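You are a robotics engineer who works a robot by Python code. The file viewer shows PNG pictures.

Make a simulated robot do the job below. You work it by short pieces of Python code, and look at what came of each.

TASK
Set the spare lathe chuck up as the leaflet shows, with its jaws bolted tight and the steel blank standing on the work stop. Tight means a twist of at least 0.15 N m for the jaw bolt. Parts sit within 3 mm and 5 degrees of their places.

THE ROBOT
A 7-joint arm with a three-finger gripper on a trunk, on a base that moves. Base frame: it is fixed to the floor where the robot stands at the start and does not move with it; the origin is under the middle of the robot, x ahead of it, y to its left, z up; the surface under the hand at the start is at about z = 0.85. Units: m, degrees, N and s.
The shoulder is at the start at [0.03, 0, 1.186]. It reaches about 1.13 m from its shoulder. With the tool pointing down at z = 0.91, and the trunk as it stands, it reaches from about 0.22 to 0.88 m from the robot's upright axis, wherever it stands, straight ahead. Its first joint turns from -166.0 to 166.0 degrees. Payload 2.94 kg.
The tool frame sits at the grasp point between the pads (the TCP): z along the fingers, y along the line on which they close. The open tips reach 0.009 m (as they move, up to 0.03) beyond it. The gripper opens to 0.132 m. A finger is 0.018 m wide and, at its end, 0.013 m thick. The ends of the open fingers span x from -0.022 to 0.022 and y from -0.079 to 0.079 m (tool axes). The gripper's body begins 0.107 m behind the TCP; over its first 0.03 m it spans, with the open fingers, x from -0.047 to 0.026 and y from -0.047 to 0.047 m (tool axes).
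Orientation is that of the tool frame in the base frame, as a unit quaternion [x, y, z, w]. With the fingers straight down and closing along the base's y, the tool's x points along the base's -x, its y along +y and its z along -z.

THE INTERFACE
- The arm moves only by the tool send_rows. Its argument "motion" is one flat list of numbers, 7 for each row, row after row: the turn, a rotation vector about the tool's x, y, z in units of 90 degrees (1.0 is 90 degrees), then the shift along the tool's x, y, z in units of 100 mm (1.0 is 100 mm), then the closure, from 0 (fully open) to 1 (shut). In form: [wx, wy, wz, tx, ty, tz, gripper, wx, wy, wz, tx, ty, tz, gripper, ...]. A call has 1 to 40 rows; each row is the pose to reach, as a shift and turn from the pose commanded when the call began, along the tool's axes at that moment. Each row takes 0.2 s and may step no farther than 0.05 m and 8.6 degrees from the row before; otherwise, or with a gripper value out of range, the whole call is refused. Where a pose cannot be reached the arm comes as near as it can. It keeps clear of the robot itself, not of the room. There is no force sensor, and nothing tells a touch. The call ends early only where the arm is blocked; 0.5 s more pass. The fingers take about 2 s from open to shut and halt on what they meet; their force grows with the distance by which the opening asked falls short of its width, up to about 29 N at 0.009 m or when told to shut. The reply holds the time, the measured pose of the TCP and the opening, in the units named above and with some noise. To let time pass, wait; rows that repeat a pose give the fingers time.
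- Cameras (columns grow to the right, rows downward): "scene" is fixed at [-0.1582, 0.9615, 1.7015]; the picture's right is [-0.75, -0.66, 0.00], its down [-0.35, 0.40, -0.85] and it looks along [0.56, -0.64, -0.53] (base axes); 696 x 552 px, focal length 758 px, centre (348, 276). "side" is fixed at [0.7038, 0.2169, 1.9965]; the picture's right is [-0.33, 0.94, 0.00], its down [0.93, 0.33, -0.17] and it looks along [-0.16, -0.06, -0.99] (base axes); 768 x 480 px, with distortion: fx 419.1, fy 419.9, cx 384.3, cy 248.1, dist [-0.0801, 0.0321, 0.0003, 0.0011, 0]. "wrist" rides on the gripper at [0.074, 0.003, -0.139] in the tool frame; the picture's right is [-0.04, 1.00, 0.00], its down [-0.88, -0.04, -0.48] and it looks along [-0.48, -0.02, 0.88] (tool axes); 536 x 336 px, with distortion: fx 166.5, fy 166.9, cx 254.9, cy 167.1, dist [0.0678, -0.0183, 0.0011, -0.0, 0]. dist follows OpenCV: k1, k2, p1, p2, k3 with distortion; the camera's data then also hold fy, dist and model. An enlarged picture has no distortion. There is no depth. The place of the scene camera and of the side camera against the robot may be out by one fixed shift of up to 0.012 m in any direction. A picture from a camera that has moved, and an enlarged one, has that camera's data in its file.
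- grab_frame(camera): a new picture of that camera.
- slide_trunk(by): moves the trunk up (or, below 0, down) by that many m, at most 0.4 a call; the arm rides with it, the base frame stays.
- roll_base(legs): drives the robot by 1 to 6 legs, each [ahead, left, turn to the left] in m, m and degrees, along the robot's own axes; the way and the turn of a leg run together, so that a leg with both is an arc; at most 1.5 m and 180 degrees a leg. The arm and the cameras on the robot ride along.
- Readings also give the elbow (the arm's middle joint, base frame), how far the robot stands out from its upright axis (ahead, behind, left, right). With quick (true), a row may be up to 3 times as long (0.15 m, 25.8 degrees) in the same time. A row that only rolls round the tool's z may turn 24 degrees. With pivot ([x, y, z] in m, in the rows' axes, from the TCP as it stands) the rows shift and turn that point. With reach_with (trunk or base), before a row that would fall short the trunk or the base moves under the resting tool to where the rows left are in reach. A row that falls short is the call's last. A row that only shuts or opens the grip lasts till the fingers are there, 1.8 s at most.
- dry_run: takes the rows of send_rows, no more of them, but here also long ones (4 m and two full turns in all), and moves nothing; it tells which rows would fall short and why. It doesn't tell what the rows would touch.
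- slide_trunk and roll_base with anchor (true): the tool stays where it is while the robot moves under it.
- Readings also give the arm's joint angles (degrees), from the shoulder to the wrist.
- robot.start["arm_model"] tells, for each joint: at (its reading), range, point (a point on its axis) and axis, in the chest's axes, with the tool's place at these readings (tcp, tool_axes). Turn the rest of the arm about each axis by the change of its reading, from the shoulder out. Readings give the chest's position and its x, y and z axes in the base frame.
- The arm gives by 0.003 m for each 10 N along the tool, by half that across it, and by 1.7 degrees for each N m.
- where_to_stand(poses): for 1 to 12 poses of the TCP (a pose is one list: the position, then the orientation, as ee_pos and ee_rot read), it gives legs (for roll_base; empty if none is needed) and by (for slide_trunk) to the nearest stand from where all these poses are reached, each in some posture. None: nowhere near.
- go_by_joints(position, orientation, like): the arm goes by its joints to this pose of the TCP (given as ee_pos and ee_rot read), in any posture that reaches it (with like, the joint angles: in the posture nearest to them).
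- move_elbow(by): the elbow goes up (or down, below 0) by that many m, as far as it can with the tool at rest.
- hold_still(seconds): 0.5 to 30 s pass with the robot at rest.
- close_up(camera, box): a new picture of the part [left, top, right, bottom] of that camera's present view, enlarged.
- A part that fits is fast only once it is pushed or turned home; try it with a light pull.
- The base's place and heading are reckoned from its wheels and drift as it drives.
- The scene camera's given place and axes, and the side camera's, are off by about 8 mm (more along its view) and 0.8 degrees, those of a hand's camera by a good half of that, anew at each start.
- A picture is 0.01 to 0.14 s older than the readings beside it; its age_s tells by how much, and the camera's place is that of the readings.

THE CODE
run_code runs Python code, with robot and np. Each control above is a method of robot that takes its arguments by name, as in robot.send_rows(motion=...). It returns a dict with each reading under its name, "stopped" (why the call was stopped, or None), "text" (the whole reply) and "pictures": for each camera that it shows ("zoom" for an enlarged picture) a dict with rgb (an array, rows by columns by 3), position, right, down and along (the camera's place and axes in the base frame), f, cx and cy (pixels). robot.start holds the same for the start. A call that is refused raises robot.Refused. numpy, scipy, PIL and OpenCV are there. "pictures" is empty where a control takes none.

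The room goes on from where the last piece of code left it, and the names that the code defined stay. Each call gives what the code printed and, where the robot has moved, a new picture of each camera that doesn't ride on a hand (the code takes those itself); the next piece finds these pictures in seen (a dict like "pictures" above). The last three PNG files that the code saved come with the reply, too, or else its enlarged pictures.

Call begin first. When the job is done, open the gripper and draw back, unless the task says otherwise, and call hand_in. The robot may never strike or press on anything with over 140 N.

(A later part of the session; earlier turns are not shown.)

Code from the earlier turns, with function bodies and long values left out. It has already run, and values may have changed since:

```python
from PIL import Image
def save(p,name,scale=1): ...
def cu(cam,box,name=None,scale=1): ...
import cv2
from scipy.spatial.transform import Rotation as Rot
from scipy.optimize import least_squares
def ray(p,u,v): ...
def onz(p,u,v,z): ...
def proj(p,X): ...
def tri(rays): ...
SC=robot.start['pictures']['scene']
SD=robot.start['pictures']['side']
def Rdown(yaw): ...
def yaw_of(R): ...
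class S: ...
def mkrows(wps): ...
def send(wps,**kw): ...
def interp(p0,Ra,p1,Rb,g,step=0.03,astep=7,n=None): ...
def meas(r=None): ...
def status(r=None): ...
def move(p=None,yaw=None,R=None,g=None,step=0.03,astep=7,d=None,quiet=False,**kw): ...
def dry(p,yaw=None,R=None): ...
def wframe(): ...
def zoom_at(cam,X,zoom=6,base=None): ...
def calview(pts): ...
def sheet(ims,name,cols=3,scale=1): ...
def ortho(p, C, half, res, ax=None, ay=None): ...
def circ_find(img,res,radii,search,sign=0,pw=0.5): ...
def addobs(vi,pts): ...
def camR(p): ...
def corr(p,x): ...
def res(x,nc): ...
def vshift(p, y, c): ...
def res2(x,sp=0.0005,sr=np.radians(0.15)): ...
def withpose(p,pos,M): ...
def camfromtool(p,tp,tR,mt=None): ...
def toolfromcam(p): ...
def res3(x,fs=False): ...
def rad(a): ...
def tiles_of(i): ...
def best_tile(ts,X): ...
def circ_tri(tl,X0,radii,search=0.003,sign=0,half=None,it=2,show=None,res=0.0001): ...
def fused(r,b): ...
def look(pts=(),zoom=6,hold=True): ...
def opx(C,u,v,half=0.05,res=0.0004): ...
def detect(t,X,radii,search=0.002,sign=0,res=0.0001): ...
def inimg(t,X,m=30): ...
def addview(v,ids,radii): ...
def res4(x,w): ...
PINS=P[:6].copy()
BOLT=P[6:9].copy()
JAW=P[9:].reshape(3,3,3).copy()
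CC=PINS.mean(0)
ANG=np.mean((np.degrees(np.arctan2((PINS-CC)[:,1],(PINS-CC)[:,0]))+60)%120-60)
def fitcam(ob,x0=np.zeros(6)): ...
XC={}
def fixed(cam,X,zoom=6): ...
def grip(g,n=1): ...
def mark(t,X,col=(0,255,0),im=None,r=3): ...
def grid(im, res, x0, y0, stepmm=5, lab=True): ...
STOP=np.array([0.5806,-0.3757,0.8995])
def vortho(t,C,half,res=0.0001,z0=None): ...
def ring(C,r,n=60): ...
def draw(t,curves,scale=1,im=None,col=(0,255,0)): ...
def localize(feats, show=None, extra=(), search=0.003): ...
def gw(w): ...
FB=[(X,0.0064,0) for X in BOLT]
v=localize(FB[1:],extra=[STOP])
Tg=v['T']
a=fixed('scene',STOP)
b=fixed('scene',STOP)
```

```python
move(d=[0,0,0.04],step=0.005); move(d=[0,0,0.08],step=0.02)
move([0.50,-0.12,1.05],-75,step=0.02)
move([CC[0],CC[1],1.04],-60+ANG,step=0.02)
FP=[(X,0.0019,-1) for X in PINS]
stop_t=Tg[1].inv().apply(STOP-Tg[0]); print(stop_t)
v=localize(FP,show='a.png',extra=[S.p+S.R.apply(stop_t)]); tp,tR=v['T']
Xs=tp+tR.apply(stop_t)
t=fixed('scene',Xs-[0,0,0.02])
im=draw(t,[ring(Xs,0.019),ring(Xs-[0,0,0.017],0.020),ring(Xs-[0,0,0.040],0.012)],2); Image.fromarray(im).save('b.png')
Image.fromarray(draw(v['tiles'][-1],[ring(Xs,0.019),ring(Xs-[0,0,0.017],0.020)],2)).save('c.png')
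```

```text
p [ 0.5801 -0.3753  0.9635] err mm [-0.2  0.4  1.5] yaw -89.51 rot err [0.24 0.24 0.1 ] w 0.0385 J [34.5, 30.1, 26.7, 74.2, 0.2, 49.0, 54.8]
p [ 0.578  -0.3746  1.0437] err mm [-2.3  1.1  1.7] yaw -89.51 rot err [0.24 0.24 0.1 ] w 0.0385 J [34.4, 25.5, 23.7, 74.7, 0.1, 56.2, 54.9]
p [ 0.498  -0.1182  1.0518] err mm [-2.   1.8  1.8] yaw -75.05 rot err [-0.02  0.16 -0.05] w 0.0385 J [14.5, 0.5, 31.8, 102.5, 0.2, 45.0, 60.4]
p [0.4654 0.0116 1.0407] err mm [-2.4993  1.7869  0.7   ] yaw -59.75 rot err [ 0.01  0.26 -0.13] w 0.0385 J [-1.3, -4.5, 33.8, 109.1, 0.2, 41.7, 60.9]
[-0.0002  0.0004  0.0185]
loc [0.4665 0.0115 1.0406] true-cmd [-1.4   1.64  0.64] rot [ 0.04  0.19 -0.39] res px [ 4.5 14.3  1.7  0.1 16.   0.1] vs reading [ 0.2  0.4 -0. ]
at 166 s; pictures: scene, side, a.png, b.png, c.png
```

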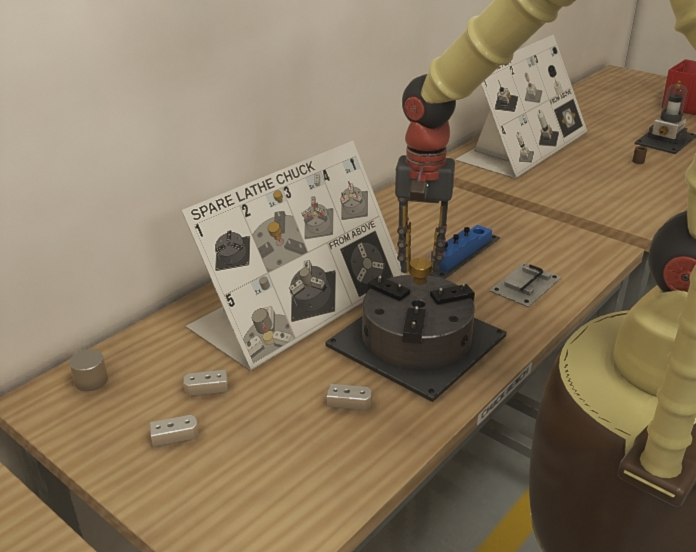

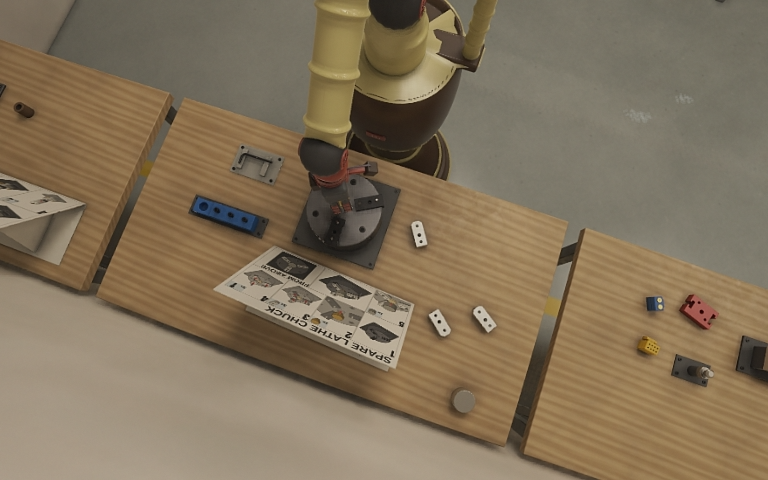

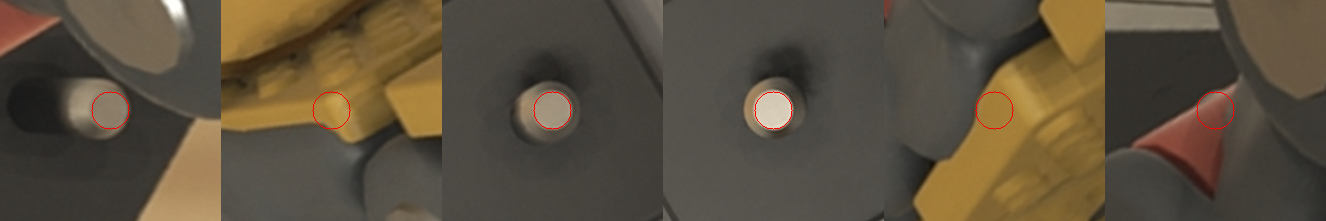

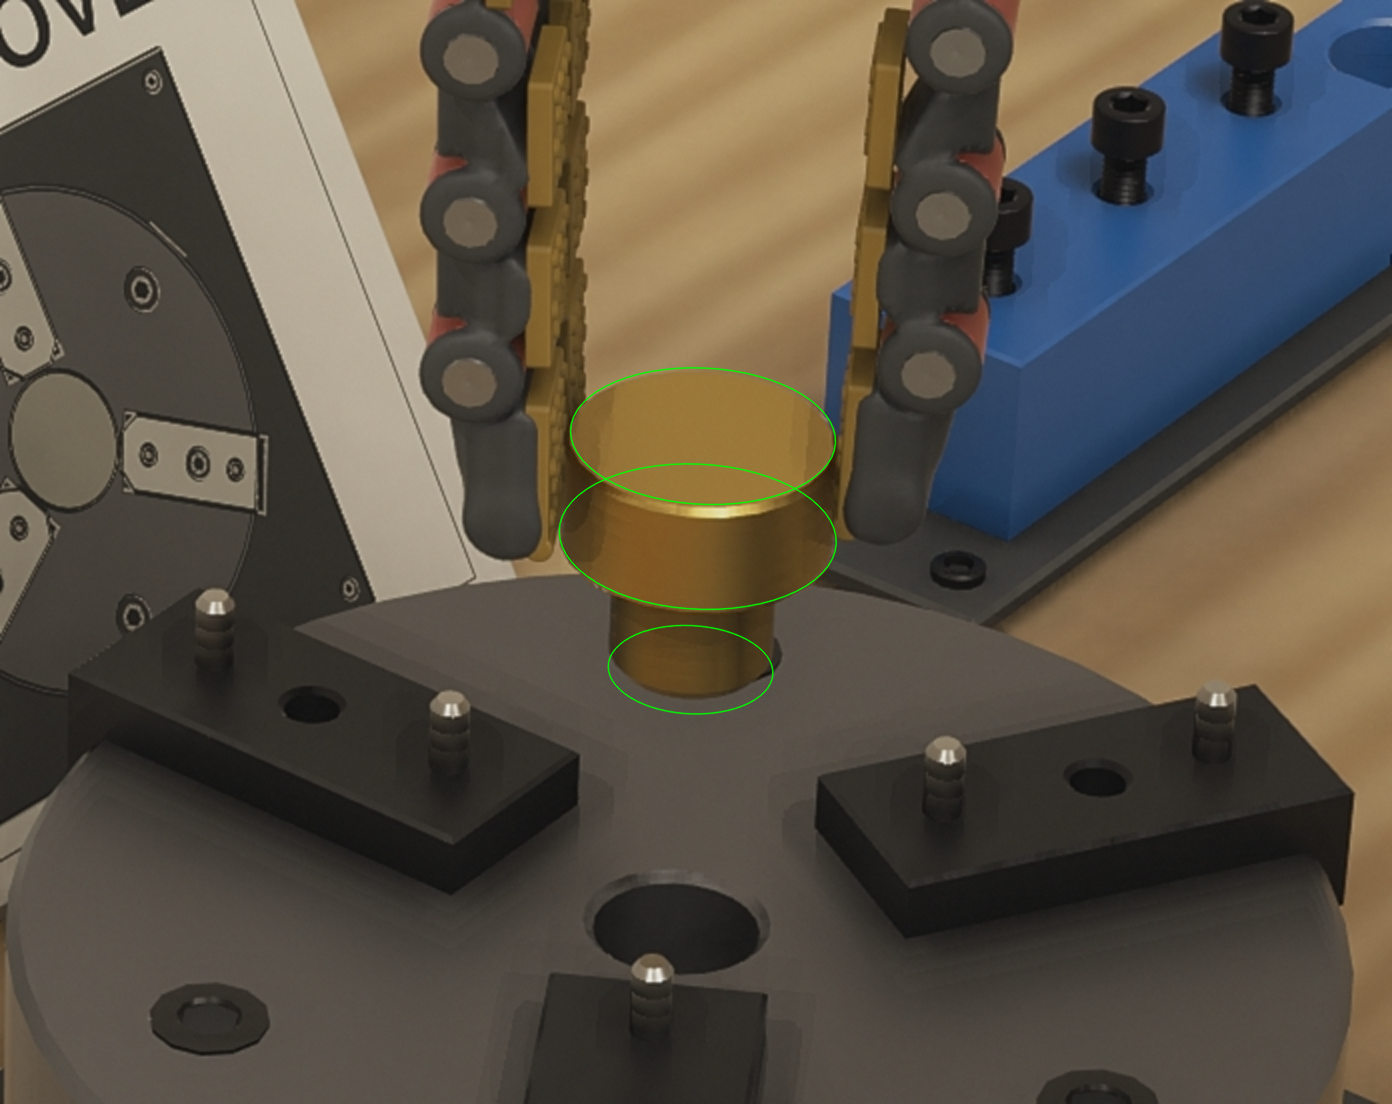

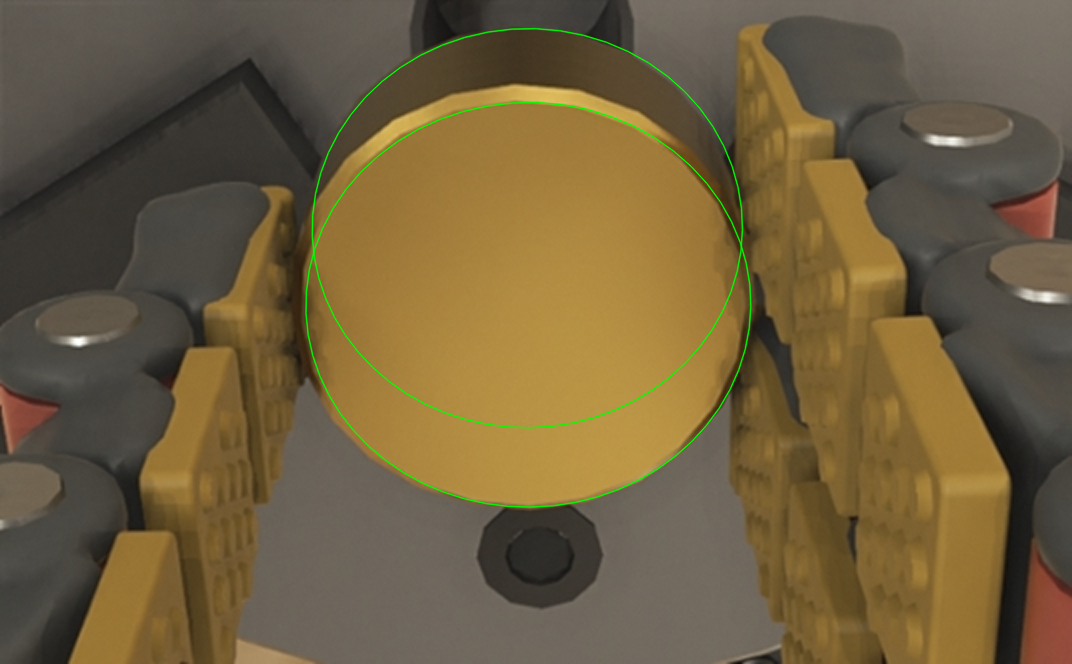

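```python
def localize(feats,show=None,extra=(),search=0.0025,quiet=False):
    v=look([f[0] for f in feats]+list(extra)); tp,tR=v['T']; ob=[]; ims=[]; off=[]; sc=[]
    for (X,r_,sg),t in zip(feats,v['tiles']):
        if t is None or not inimg(t,X,15): continue
        rs=0.0001 if r_<0.01 else 0.0002
        uv,Xp,bb=detect(t,X,[r_],search=search,sign=sg,res=rs); ob.append((t,np.array(X),uv)); off.append(Xp-X); sc.append(bb[0])
        if show:
            im=ortho(t,Xp,rs*110,rs)[0].copy(); cv2.circle(im,(110,110),int(round(r_/rs)),(255,0,0),1); cv2.putText(im,'%d'%bb[0],(5,20),0,0.6,(255,255,255),1); ims.append(im)
    off=np.array(off); sc=np.array(sc)
    D=np.linalg.norm(off[:,None]-off[None],axis=2)<0.0008
    keep=D[np.argmax(D@(sc**2))]&(sc>0.4*sc.max())
    ob=[o for o,k in zip(ob,keep) if k]
    def f(y):
        T=(tp+y[:3],Rot.from_rotvec(y[3:])*tR)
        return np.r_[np.concatenate([(proj(camfromtool(t,*T),X)-uv)/0.5 for t,X,uv in ob]),y[:3]/0.0006,y[3:]/np.radians(0.07)]
    s=least_squares(f,np.zeros(6),x_scale=0.001,loss='soft_l1',f_scale=2); y=s.x
    e=np.linalg.norm(s.fun[:-6].reshape(-1,2),axis=1)*0.5
    T=(tp+y[:3],Rot.from_rotvec(y[3:])*tR)
    v['T']=T; v['base']=camfromtool(v['base'],*T); v['tiles']=[None if t is None else camfromtool(t,*T) for t in v['tiles']]; v['e']=e
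    if show: sheet(ims,show,cols=min(6,len(ims)))
    if not quiet: print('loc',T[0],'true-cmd',((T[0]-S.p)*1000).round(2),'rot',(T[1]*S.R.inv()).as_rotvec(degrees=True).round(2),'keep',keep.astype(int),'res px',e.round(1),'vs reading',(y[:3]*1000).round(1))
    return v
ZT=0.936; ZM=0.946
tip_t=stop_t+[0,0,0.038]
move([CC[0]+0.0012,CC[1]-0.001,1.002],-30+ANG,step=0.01)
for i in range(3):
    v=localize(FP,show='a.png'); tp,tR=v['T']; tip=tp+tR.apply(tip_t); e=CC-tip; e[2]=0; print('tip',tip,e*1000)
    if np.linalg.norm(e)<0.0003: break
    move(d=e)
Xs=tp+tR.apply(stop_t); t=fixed('scene',Xs-[0,0,0.03])
im=draw(t,[ring(Xs,0.019),ring(Xs-[0,0,0.017],0.020),ring(tip,0.011),ring([CC[0],CC[1],ZT],0.014)],2); Image.fromarray(im).save('b.png')
```

```text
p [0.4699 0.0095 1.0042] err mm [0.8007 0.6869 2.2   ] yaw -29.55 rot err [-0.41  0.23  0.07] w 0.0385 J [-1.3, -1.8, 36.2, 108.6, -0.4, 36.9, 31.1]
loc [0.4692 0.0099 1.0032] true-cmd [0.09 1.08 1.23] rot [-0.35  0.18 -0.02] keep [1 1 1 1 1 0] res px [0.2 0.3 0.4 0.4 0.3] vs reading [-0.6 -0.2 -1. ]
tip [0.4694 0.0098 0.9467] [-1.4614 -0.023   0.    ]
p [0.4667 0.0112 1.0027] err mm [-0.9379  2.41    0.7   ] yaw -29.55 rot err [-0.41  0.23  0.07] w 0.0385 J [-1.3, -2.0, 36.3, 108.9, -0.4, 36.7, 31.2]
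loc [0.4675 0.0096 1.0029] true-cmd [-0.15  0.8   0.94] rot [-0.32  0.16 -0.04] keep [1 1 1 1 1 0] res px [0.1 0.3 0.5 0.5 0.4] vs reading [ 0.5 -0.5 -0.3]
tip [0.4677 0.0096 0.9465] [0.22   0.2477 0.    ]
p [0.4679 0.0113 1.0037] err mm [0.0422 2.2623 1.7   ] yaw -29.66 rot err [-0.41  0.23 -0.04] w 0.0385 J [-1.3, -2.0, 36.2, 108.8, -0.4, 36.9, 31.3]
loc [0.4677 0.01   1.0036] true-cmd [-0.13  0.94  1.59] rot [-0.4   0.17 -0.06] keep [1 1 1 1 1 0] res px [0.4 0.2 0.2 0.3 0.3] vs reading [-0.2 -0.4 -0.1]
tip [0.4679 0.0099 0.9471] [-0.0105 -0.0646  0.    ]
at 170 s; pictures: scene, side, a.png, b.png
```

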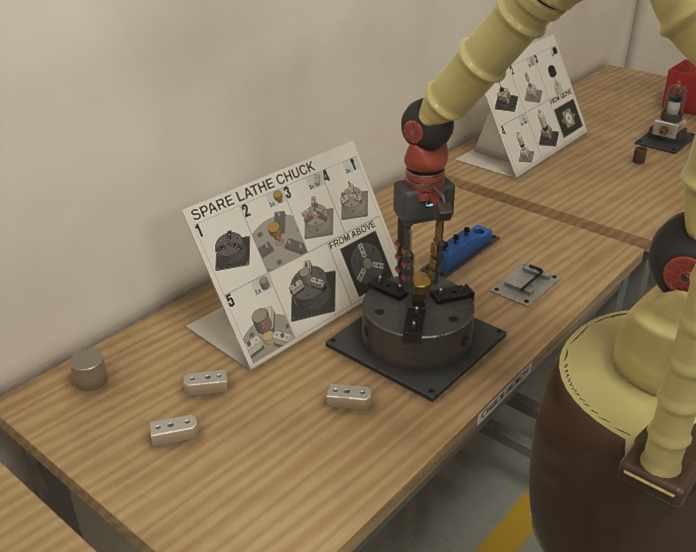

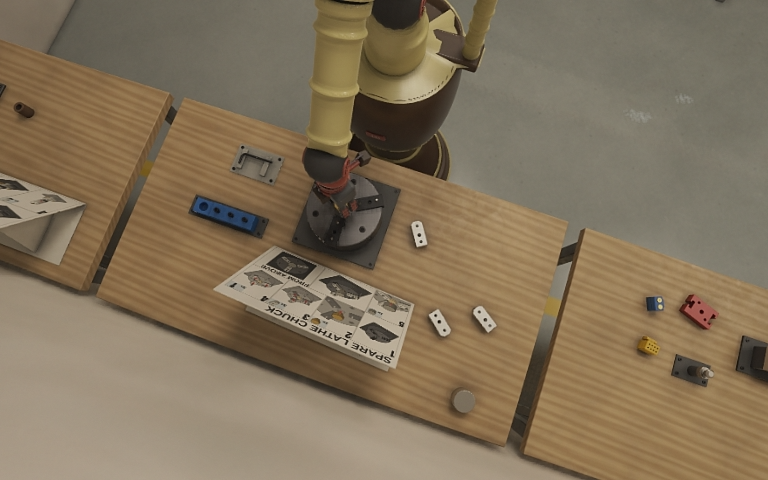

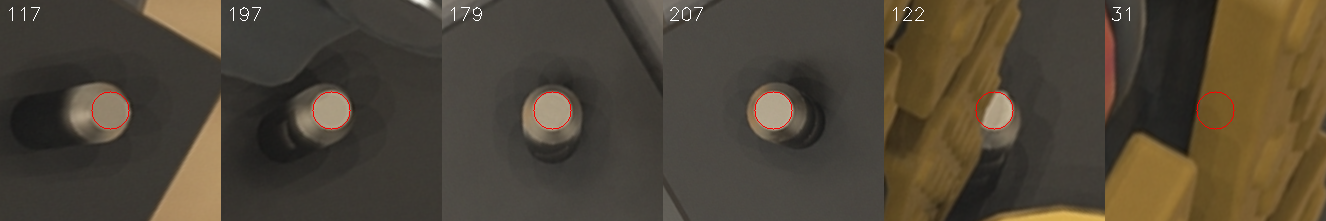

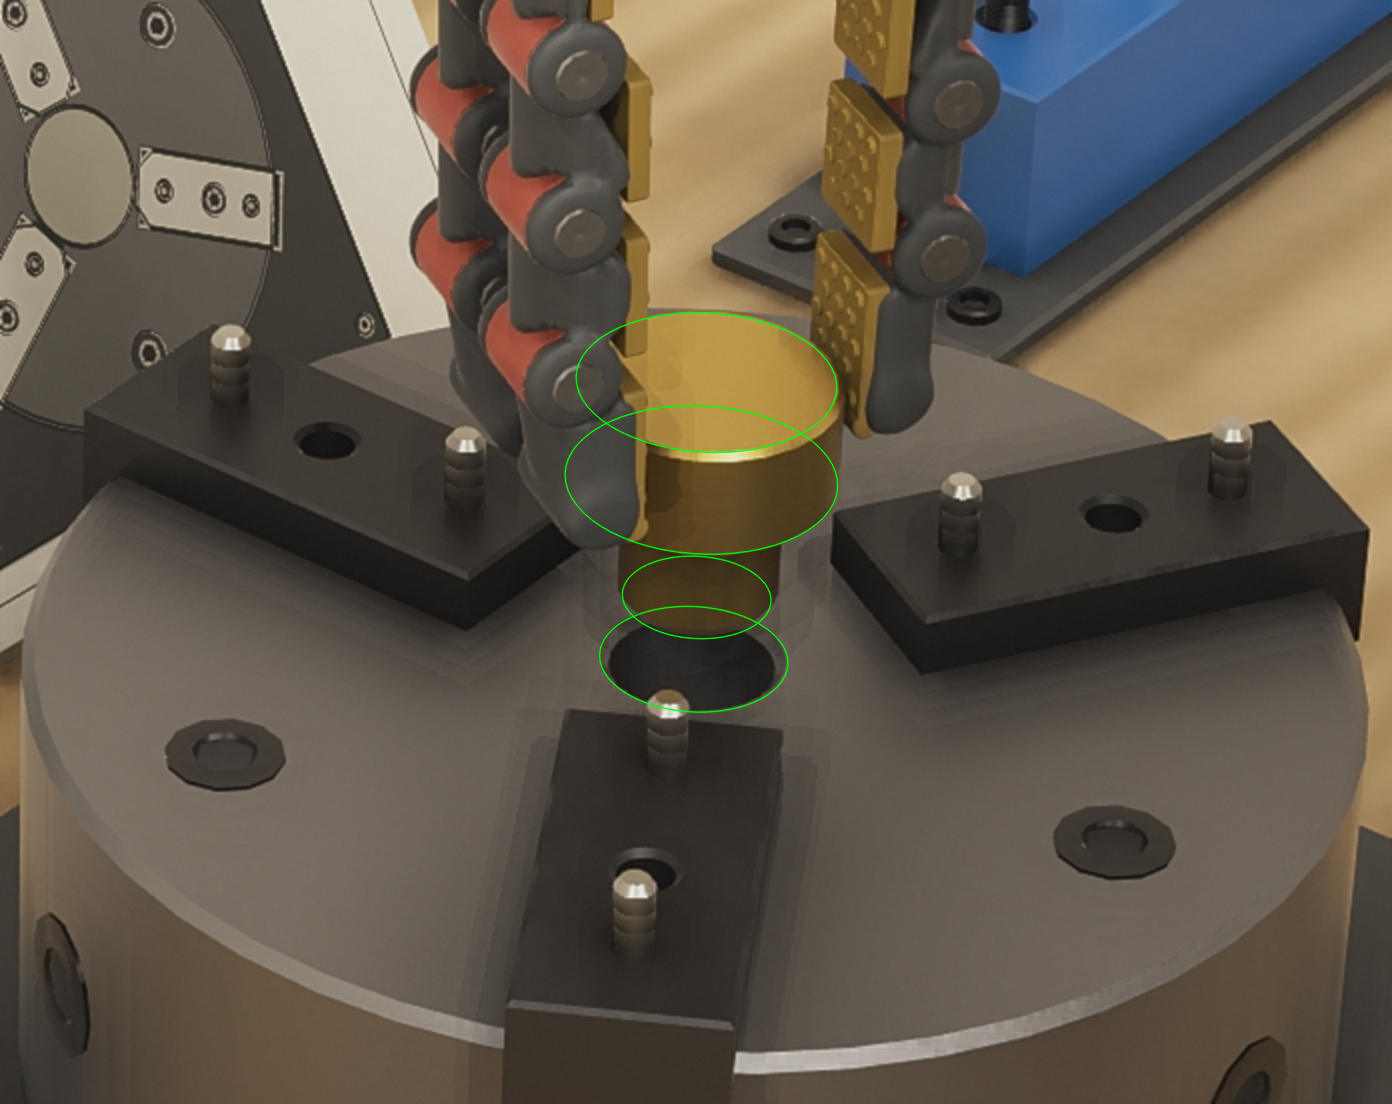

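```python
move(d=[0,0,-0.008],step=0.002); v=localize(FP)
tp,tR=v['T']; e=CC-(tp+tR.apply(tip_t)); e[2]=0; print(e*1000)
move(d=e+[0,0,-0.010],step=0.002); v=localize(FP)
tp,tR=v['T']; e=CC-(tp+tR.apply(tip_t)); e[2]=0; print(e*1000)
move(d=[0,0,0.976-tp[2]],step=0.002); v=localize(FP,extra=[CC])
tp,tR=v['T']; Xs=tp+tR.apply(stop_t); print(Xs); t=fixed('scene',CC)
im=draw(t,[ring(Xs,0.019),ring(Xs-[0,0,0.017],0.020)],2); Image.fromarray(im).save('b.png')
```

```text
p [0.4677 0.0102 0.993 ] err mm [-0.1578  1.1623 -1.    ] yaw -29.66 rot err [-0.41  0.23 -0.04] w 0.0385 J [-1.4, -1.5, 36.8, 108.8, -0.4, 35.7, 31.4]
loc [0.4667 0.0106 0.9949] true-cmd [-1.12  1.52  0.89] rot [-0.38  0.19 -0.05] keep [1 1 1 1 1 0] res px [0.1 0.4 0.2 0.1 0.2] vs reading [-0.6  0.2  0.9]
[ 0.9947 -0.657   0.    ]
p [0.468  0.0095 0.9855] err mm [-0.8525  1.1193  1.5   ] yaw -29.66 rot err [-0.33  0.09 -0.04] w 0.0385 J [-1.2, -0.8, 37.4, 108.6, -0.2, 34.6, 31.1]
loc [0.4675 0.0098 0.986 ] true-cmd [-1.31  1.39  2.  ] rot [-0.32  0.09 -0.06] keep [1 1 1 1 1 0] res px [0.5 0.5 0.2 0.3 0.3] vs reading [-0.4  0.1  0.3]
[0.0947 0.072  0.    ]
p [0.4686 0.0101 0.9748] err mm [-0.2525  1.7193  0.7973] yaw -29.77 rot err [-0.13  0.39 -0.15] w 0.0385 J [-1.1, 0.4, 38.0, 108.2, -0.1, 33.6, 30.9]
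loc [0.4682 0.0096 0.9751] true-cmd [-0.61  1.19  1.07] rot [-0.16  0.33 -0.07] keep [1 0 1 1 1 0] res px [0.2 0.4 0.5 0.3] vs reading [-0.4  0.2  0.1]
[0.4685 0.0098 0.9566]
at 176 s; pictures: scene, side, b.png
```

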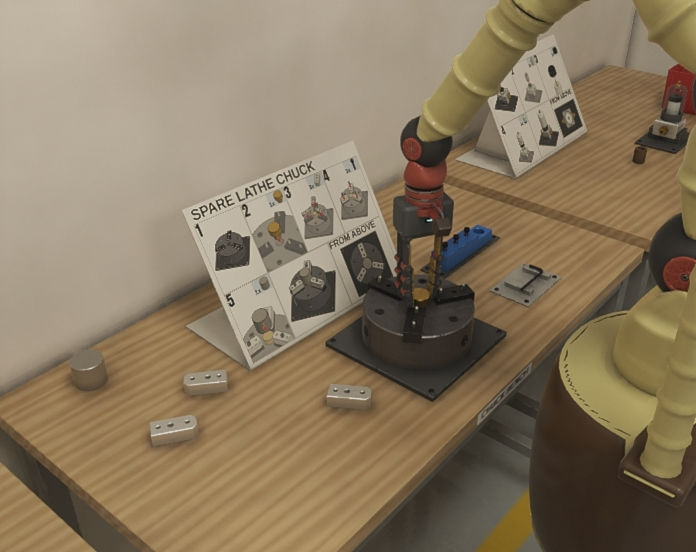

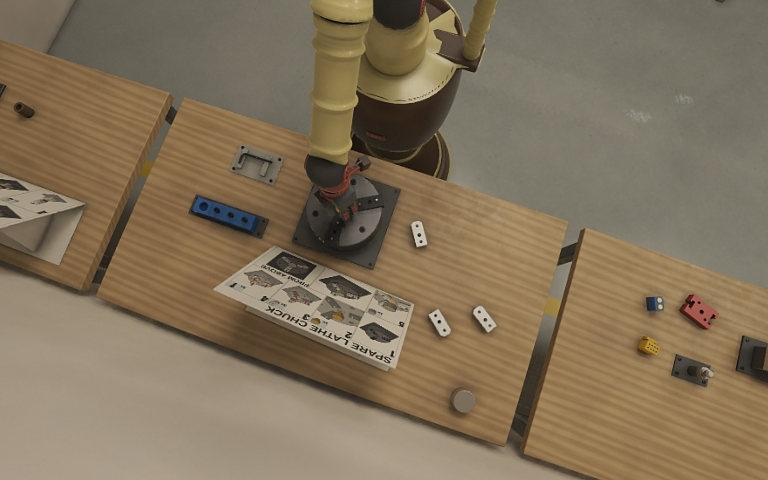

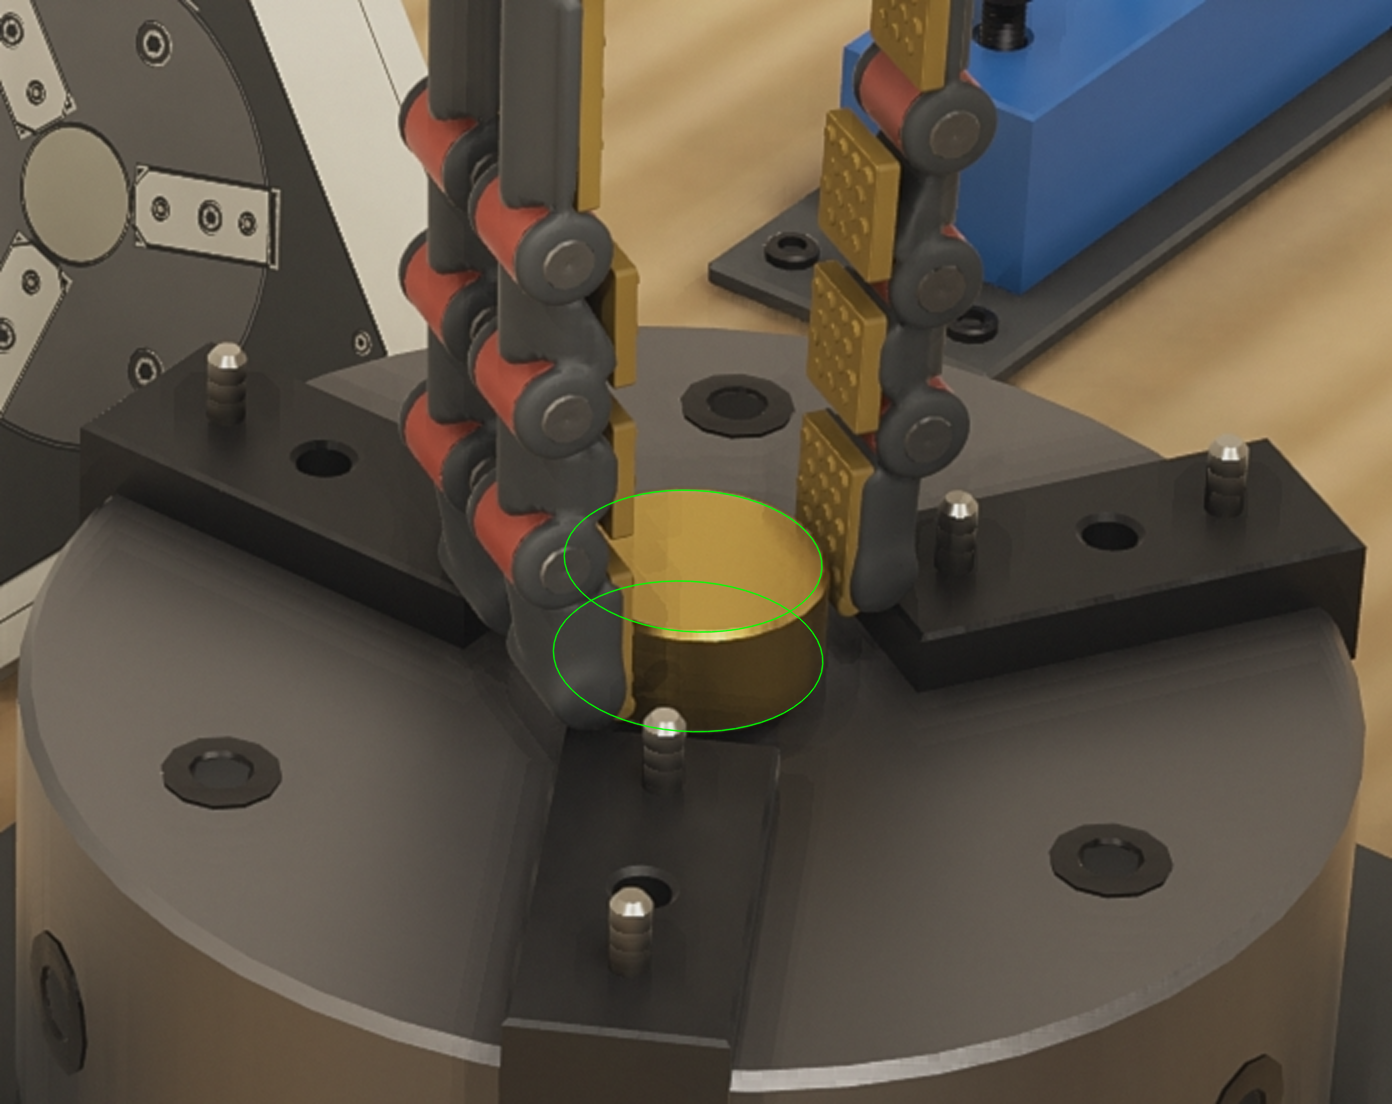

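```python
move(d=[0,0,-0.001])
grip(gw(0.036)); grip(gw(0.045),2)
move(d=[0,0,0.035],step=0.007)
v=localize(FP,extra=[CC]); t=fixed('scene',CC)
X,e,rr=circ_tri([v['tiles'][-1],t],[CC[0],CC[1],0.9525],[0.0189,0.019,0.0191],search=0.003,res=0.0002,show='a.png'); print(X,e,rr)
Xs=np.array([CC[0],CC[1],0.9525])
im=draw(t,[ring(Xs,0.019),ring(Xs-[0,0,0.017],0.020)],2); Image.fromarray(im).save('b.png')
```

```text
p [0.4685 0.0101 0.9748] err mm [-0.3525  1.7193  1.7973] yaw -29.77 rot err [-0.05  0.25 -0.15] w 0.0385 J [-1.1, 0.3, 38.0, 108.2, -0.1, 33.4, 30.9]
g 0.7272727272727273 w 0.0385 t 176.5
g 0.6590909090909092 w 0.0446 t 177.7
p [0.4682 0.0094 1.0088] err mm [-0.6525  1.0193  0.7973] yaw -29.55 rot err [-0.02  0.36  0.07] w 0.0446 J [-1.1, -2.2, 35.8, 108.7, 0.0, 37.6, 30.7]
loc [0.4681 0.0089 1.0084] true-cmd [-0.77  0.53  0.35] rot [-0.03  0.26 -0.  ] keep [1 1 1 1 1 0] res px [0.2 0.2 0.5 0.2 0.4] vs reading [ 0.3 -1.  -0.1]
[0.4677 0.0098 0.9543] [0.0875 0.0875] [18.9 18.9]
at 180 s; pictures: scene, side, a.png, b.png
```

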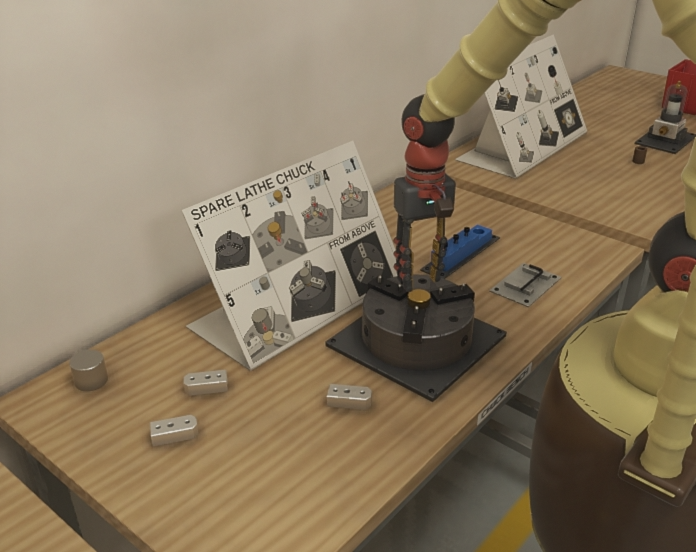

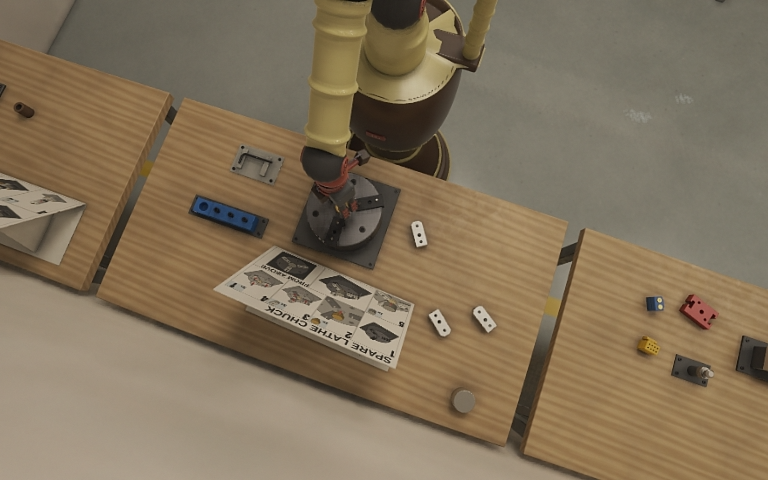

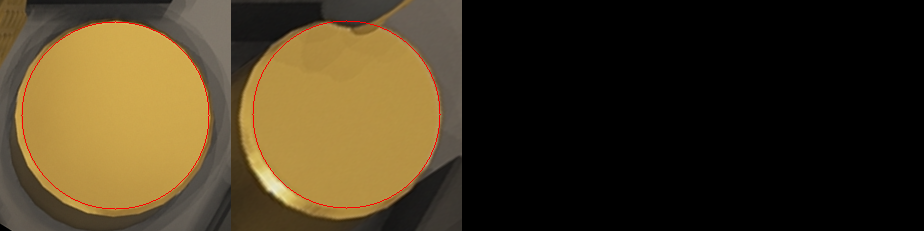

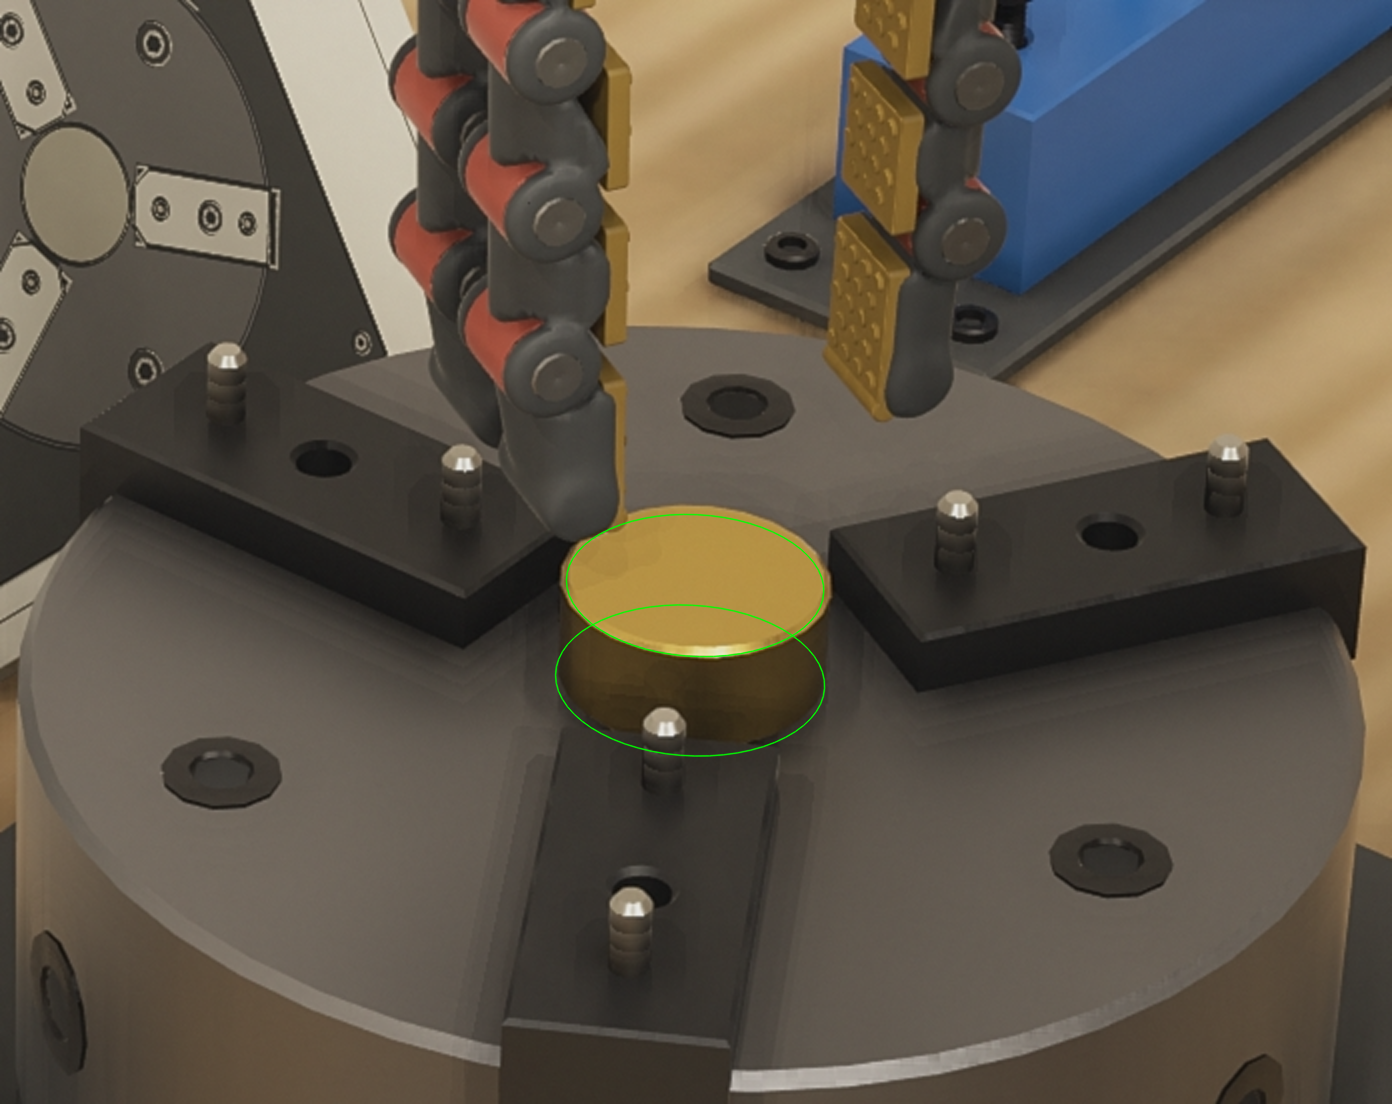

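```python
grip(gw(0.013))
move([CC[0]+0.0005,CC[1]-0.0005,0.987],step=0.005)
for i in range(6):
    move(d=[0,0,-0.002],quiet=True); v=localize(FP,quiet=True); print('cmd z %.4f true z %.4f'%(S.p[2],v['T'][0][2]),((v['T'][0]-S.p)*1000).round(1),S.last['grip_width'],S.last['joint angles'])
move(d=[0,0,0.05],step=0.007)
grip(gw(0.07))
v=localize(FP,extra=[CC]); t=fixed('scene',CC)
X,e,rr=circ_tri([v['tiles'][-1],t],[CC[0],CC[1],0.954],[0.0189,0.019,0.0191],search=0.003,res=0.0002); print(X,e,rr)
save(t,'a.png',2)
```

```text
g 0.9015151515151515 w 0.0123 t 180.6
p [0.4669 0.0109 0.9885] err mm [-1.4993  1.5869  1.5   ] yaw -29.55 rot err [-0.13  0.39  0.07] w 0.0128 J [-1.3, -0.8, 37.2, 108.6, -0.1, 35.2, 31.0]
cmd z 0.9850 true z 0.9860 [-0.2  1.   1. ] 0.0128 [-1.3, -0.5, 37.3, 108.4, -0.1, 34.9, 31.0]
cmd z 0.9830 true z 0.9846 [-1.3  1.3  1.6] 0.0128 [-1.3, -0.5, 37.4, 108.5, -0.1, 34.7, 31.0]
cmd z 0.9810 true z 0.9831 [-1.1  0.3  2.1] 0.0128 [-1.2, -0.3, 37.5, 108.5, -0.1, 34.5, 30.9]
cmd z 0.9790 true z 0.9816 [-0.7  0.6  2.6] 0.0128 [-1.2, -0.2, 37.6, 108.4, -0.1, 34.3, 30.9]
cmd z 0.9770 true z 0.9811 [-0.5  0.6  4.1] 0.0126 [-1.1, -0.1, 37.7, 108.4, 0.1, 34.1, 30.6]
cmd z 0.9750 true z 0.9810 [-0.3  1.   6. ] 0.0126 [-1.3, 0.1, 37.6, 108.2, -0.1, 34.1, 31.0]
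p [0.4668 0.0095 1.027 ] err mm [-1.5993  0.1869  2.    ] yaw -29.66 rot err [-0.16  0.28 -0.04] w 0.0129 J [-1.2, -3.5, 34.6, 109.0, -0.1, 39.9, 30.9]
g 0.4696969696969697 w 0.0698 t 191.2
loc [0.4672 0.0102 1.026 ] true-cmd [-1.2   0.86  1.05] rot [-0.01  0.12  0.  ] keep [1 1 1 1 1 1] res px [0.3 0.4 0.1 0.2 0.1 0.2] vs reading [-0.2  0.5 -0.2]
[0.4677 0.0098 0.9542] [0.1746 0.1746] [18.9 19. ]
at 192 s; pictures: scene, side, a.png
```

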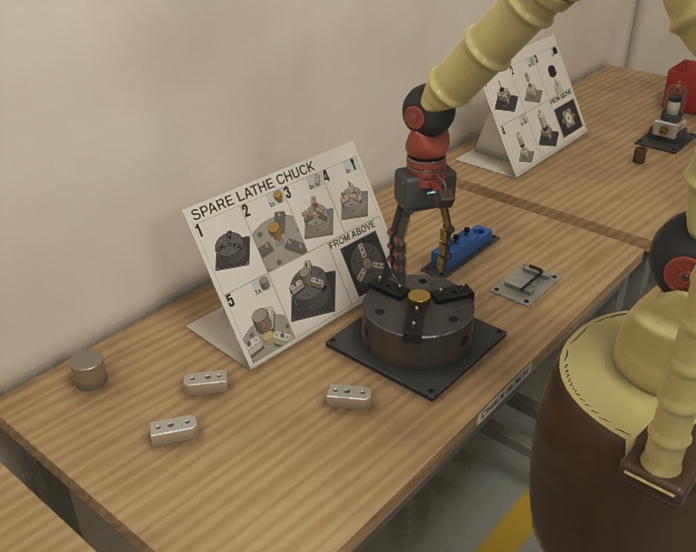

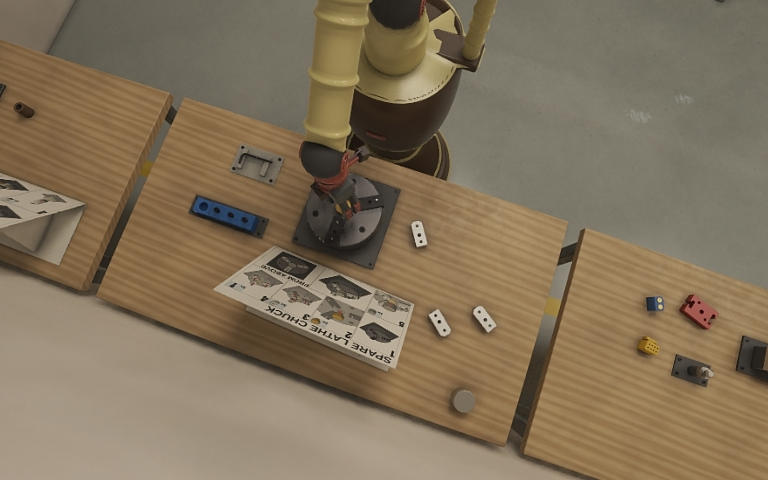

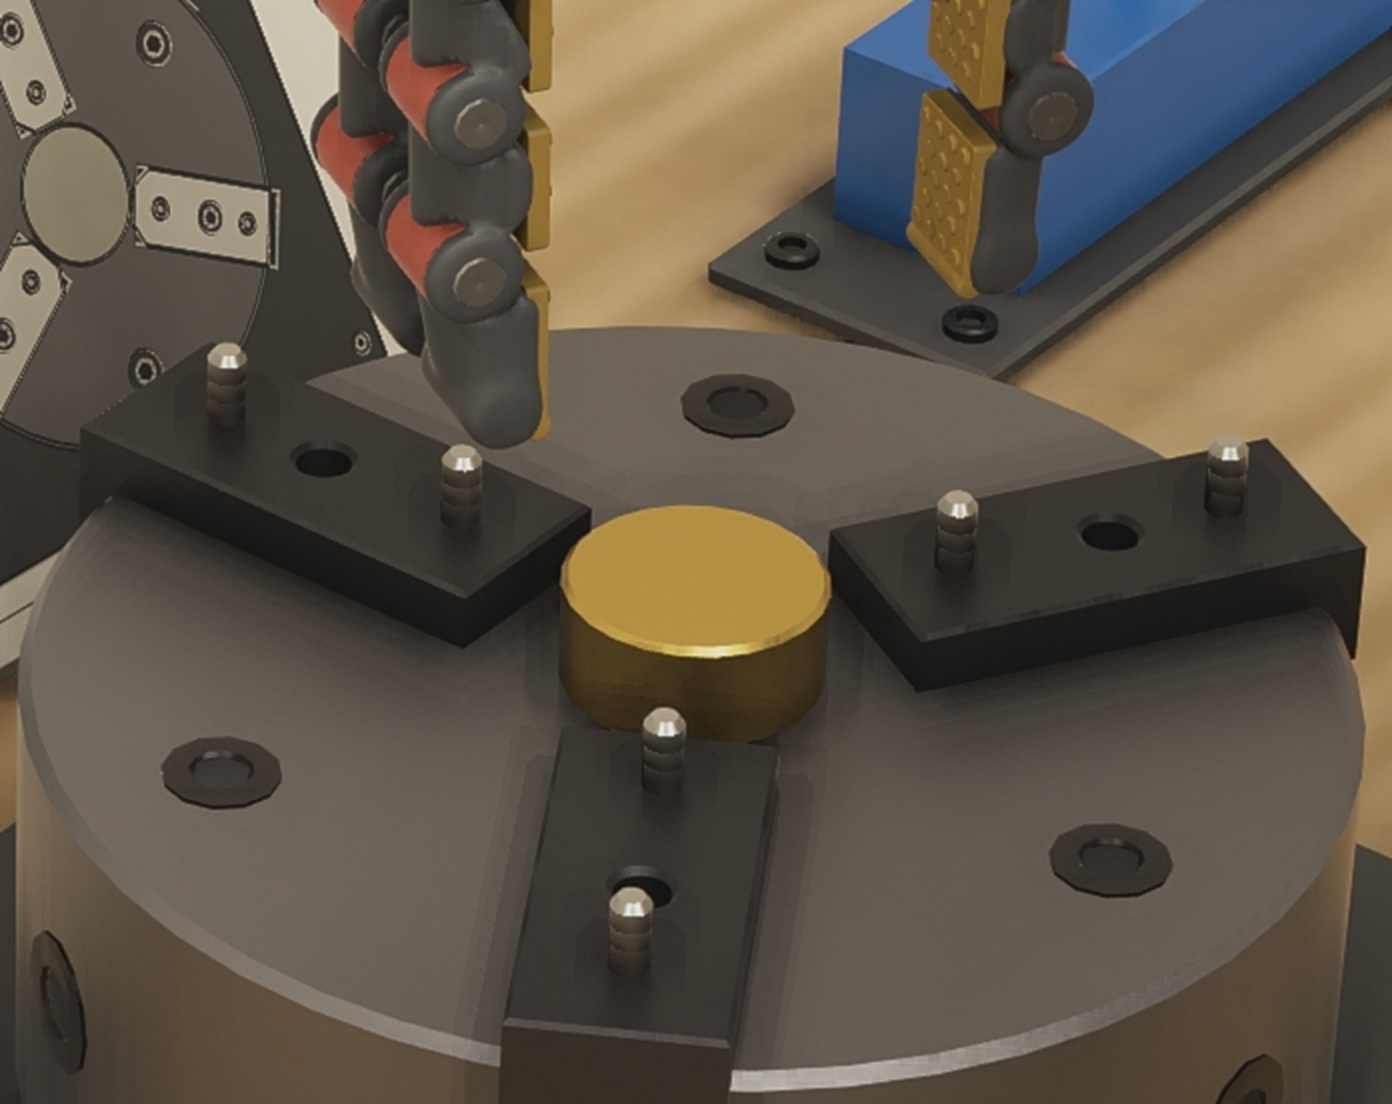

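```python
STOPC=np.array([0.4677,0.0098,0.9542])
SCc=corr(SC,XC['scene']); SDc=corr(SD,XC['side'])
for n,a,b in [('leafTL',(183,209),(389,371)),('leafTR',(354,142),(214,291)),('leafBL',(250,367),(414,304)),('blank',(87,358),(463,401))]:
    print(n,tri([ray(SCc,*a),ray(SDc,*b)]))
HR=[0.0044,0.0055,0.0044]
def jawinfo(H):
    d=H[2]-H[0]; out=np.degrees(np.arctan2(d[1],d[0])); return H[0]+rad(out)*0.021,out
def servo(target,feats,tol=0.0003,it=3,axes=(1,1,1),pt=np.zeros(3),Rt=None,**kw):
    for i in range(it+1):
        v=localize(feats,**kw); tp,tR=v['T']; e=(np.array(target)-(tp+tR.apply(pt)))*axes
        er=Rot.identity() if Rt is None else Rt*tR.inv()
        if (np.linalg.norm(e)<tol and er.magnitude()<np.radians(0.25)) or i==it: break
        if er.magnitude()<np.radians(0.15): er=Rot.identity()
        e=(np.array(target)-(tp+(er*tR).apply(pt)))*axes
        move(d=e,R=er*S.R,quiet=True,step=0.004)
    print('servo err mm',(e*1000).round(2),'deg',er.as_rotvec(degrees=True).round(2)); return v
def jfeats(H): return [(X,r_,0) for X,r_ in zip(H,HR)]
c,out=jawinfo(JAW[0]); print(c,out)
grip(gw(0.056))
move([0.46,0.12,1.04],10); move([c[0],c[1],1.02],out); move([c[0],c[1],0.925],step=0.02)
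v=servo([c[0],c[1],0.925],jfeats(JAW[0]),Rt=Rdown(out))
move(d=[0,0,0.8855-0.925],step=0.008)
v=servo([c[0],c[1],0.8855],jfeats(JAW[0]),Rt=Rdown(out),show='a.png',extra=[c])
save(fixed('scene',c),'b.png',1.5); save(v['tiles'][-1],'c.png',2)
```

```text
leafTL (array([0.7977, 0.2495, 1.111 ]), [np.float64(1.2735804725143075e-05), np.float64(1.2735804725212854e-05)])
leafTR (array([ 0.7662, -0.1603,  1.1115]), [np.float64(0.0029427811536070995), np.float64(0.0029427811536072716)])
leafBL (array([0.6387, 0.2672, 0.8611]), [np.float64(0.0009309427746126001), np.float64(0.0009309427746126888)])
blank (array([0.8306, 0.4609, 0.9001]), [np.float64(0.0006113142379002739), np.float64(0.000611314237900539)])
[0.4536 0.2167 0.8753] 32.93720542238759
g 0.5757575757575757 w 0.0561 t 192.5
p [0.4612 0.1187 1.0414] err mm [ 1.2 -1.3  1.4] yaw 10.10 rot err [0.11 0.01 0.1 ] w 0.0561 J [-15.4, -3.5, 33.5, 108.0, 0.1, 41.8, 5.2]
p [0.4508 0.215  1.0212] err mm [-2.7671 -1.7449  1.2   ] yaw 32.63 rot err [-0.19 -0.17 -0.31] w 0.0561 J [-27.1, 1.1, 34.0, 104.1, -0.3, 40.5, -5.4]
p [0.4509 0.2182 0.9248] err mm [-2.6671  1.4551 -0.2   ] yaw 32.74 rot err [-0.14  0.08 -0.2 ] w 0.0561 J [-27.2, 8.4, 39.6, 102.2, -0.2, 29.6, -5.2]
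loc [0.4526 0.2148 0.9261] true-cmd [-1.01 -1.95  1.13] rot [-0.12 -0.1  -0.28] keep [0 1 1] res px [1.  1.3] vs reading [ 1.6 -2.  -0.3]
loc [0.454  0.2174 0.9243] true-cmd [-0.62 -1.34  0.38] rot [-0.3  -0.21 -0.07] keep [0 1 1] res px [1.7 1.2] vs reading [ 2.3 -1.6 -0.2]
loc [0.4545 0.2169 0.9261] true-cmd [ 0.28 -1.17  1.49] rot [-0.13  0.11  0.11] keep [0 1 1] res px [1.8 1.4] vs reading [ 2.  -0.7  0.7]
loc [0.4515 0.2159 0.9258] true-cmd [-1.75 -2.03  2.24] rot [-0.14  0.16  0.1 ] keep [1 1 0] res px [0.7 0.9] vs reading [ 0.5 -1.8  0.6]
servo err mm [ 2.03  0.86 -0.75] deg [ 0.01 -0.05  0.01]
p [0.4525 0.2189 0.8846] err mm [-0.7864  0.9844  0.5909] yaw 32.99 rot err [-0.08  0.36  0.17] w 0.0561 J [-27.2, 12.4, 41.6, 100.2, 0.2, 25.7, -5.9]
loc [0.4503 0.2184 0.8853] true-cmd [-2.95  0.49  1.34] rot [-0.09  0.13  0.11] keep [0 1 0] res px [0.1] vs reading [-2.1 -0.  -0.6]
loc [0.4567 0.2156 0.8867] true-cmd [ 0.2  -0.7   2.54] rot [-0.13  0.13  0.11] keep [1 0 0] res px [0.1] vs reading [ 1.2 -1.7  0. ]
loc [0.4544 0.2205 0.8856] true-cmd [1.08 3.11 2.6 ] rot [-0.08  0.16  0.1 ] keep [1 0 0] res px [0.2] vs reading [1.6 1.8 0.5]
loc [0.4494 0.2147 0.8845] true-cmd [-3.08  1.02  1.59] rot [-0.11  0.15  0.16] keep [1 0 0] res px [0.1] vs reading [-1.8 -0.1 -0.4]
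servo err mm [4.15 2.09 1.01] deg [-0.01 -0.04 -0.04]
at 206 s; pictures: scene, side, a.png, b.png, c.png
```

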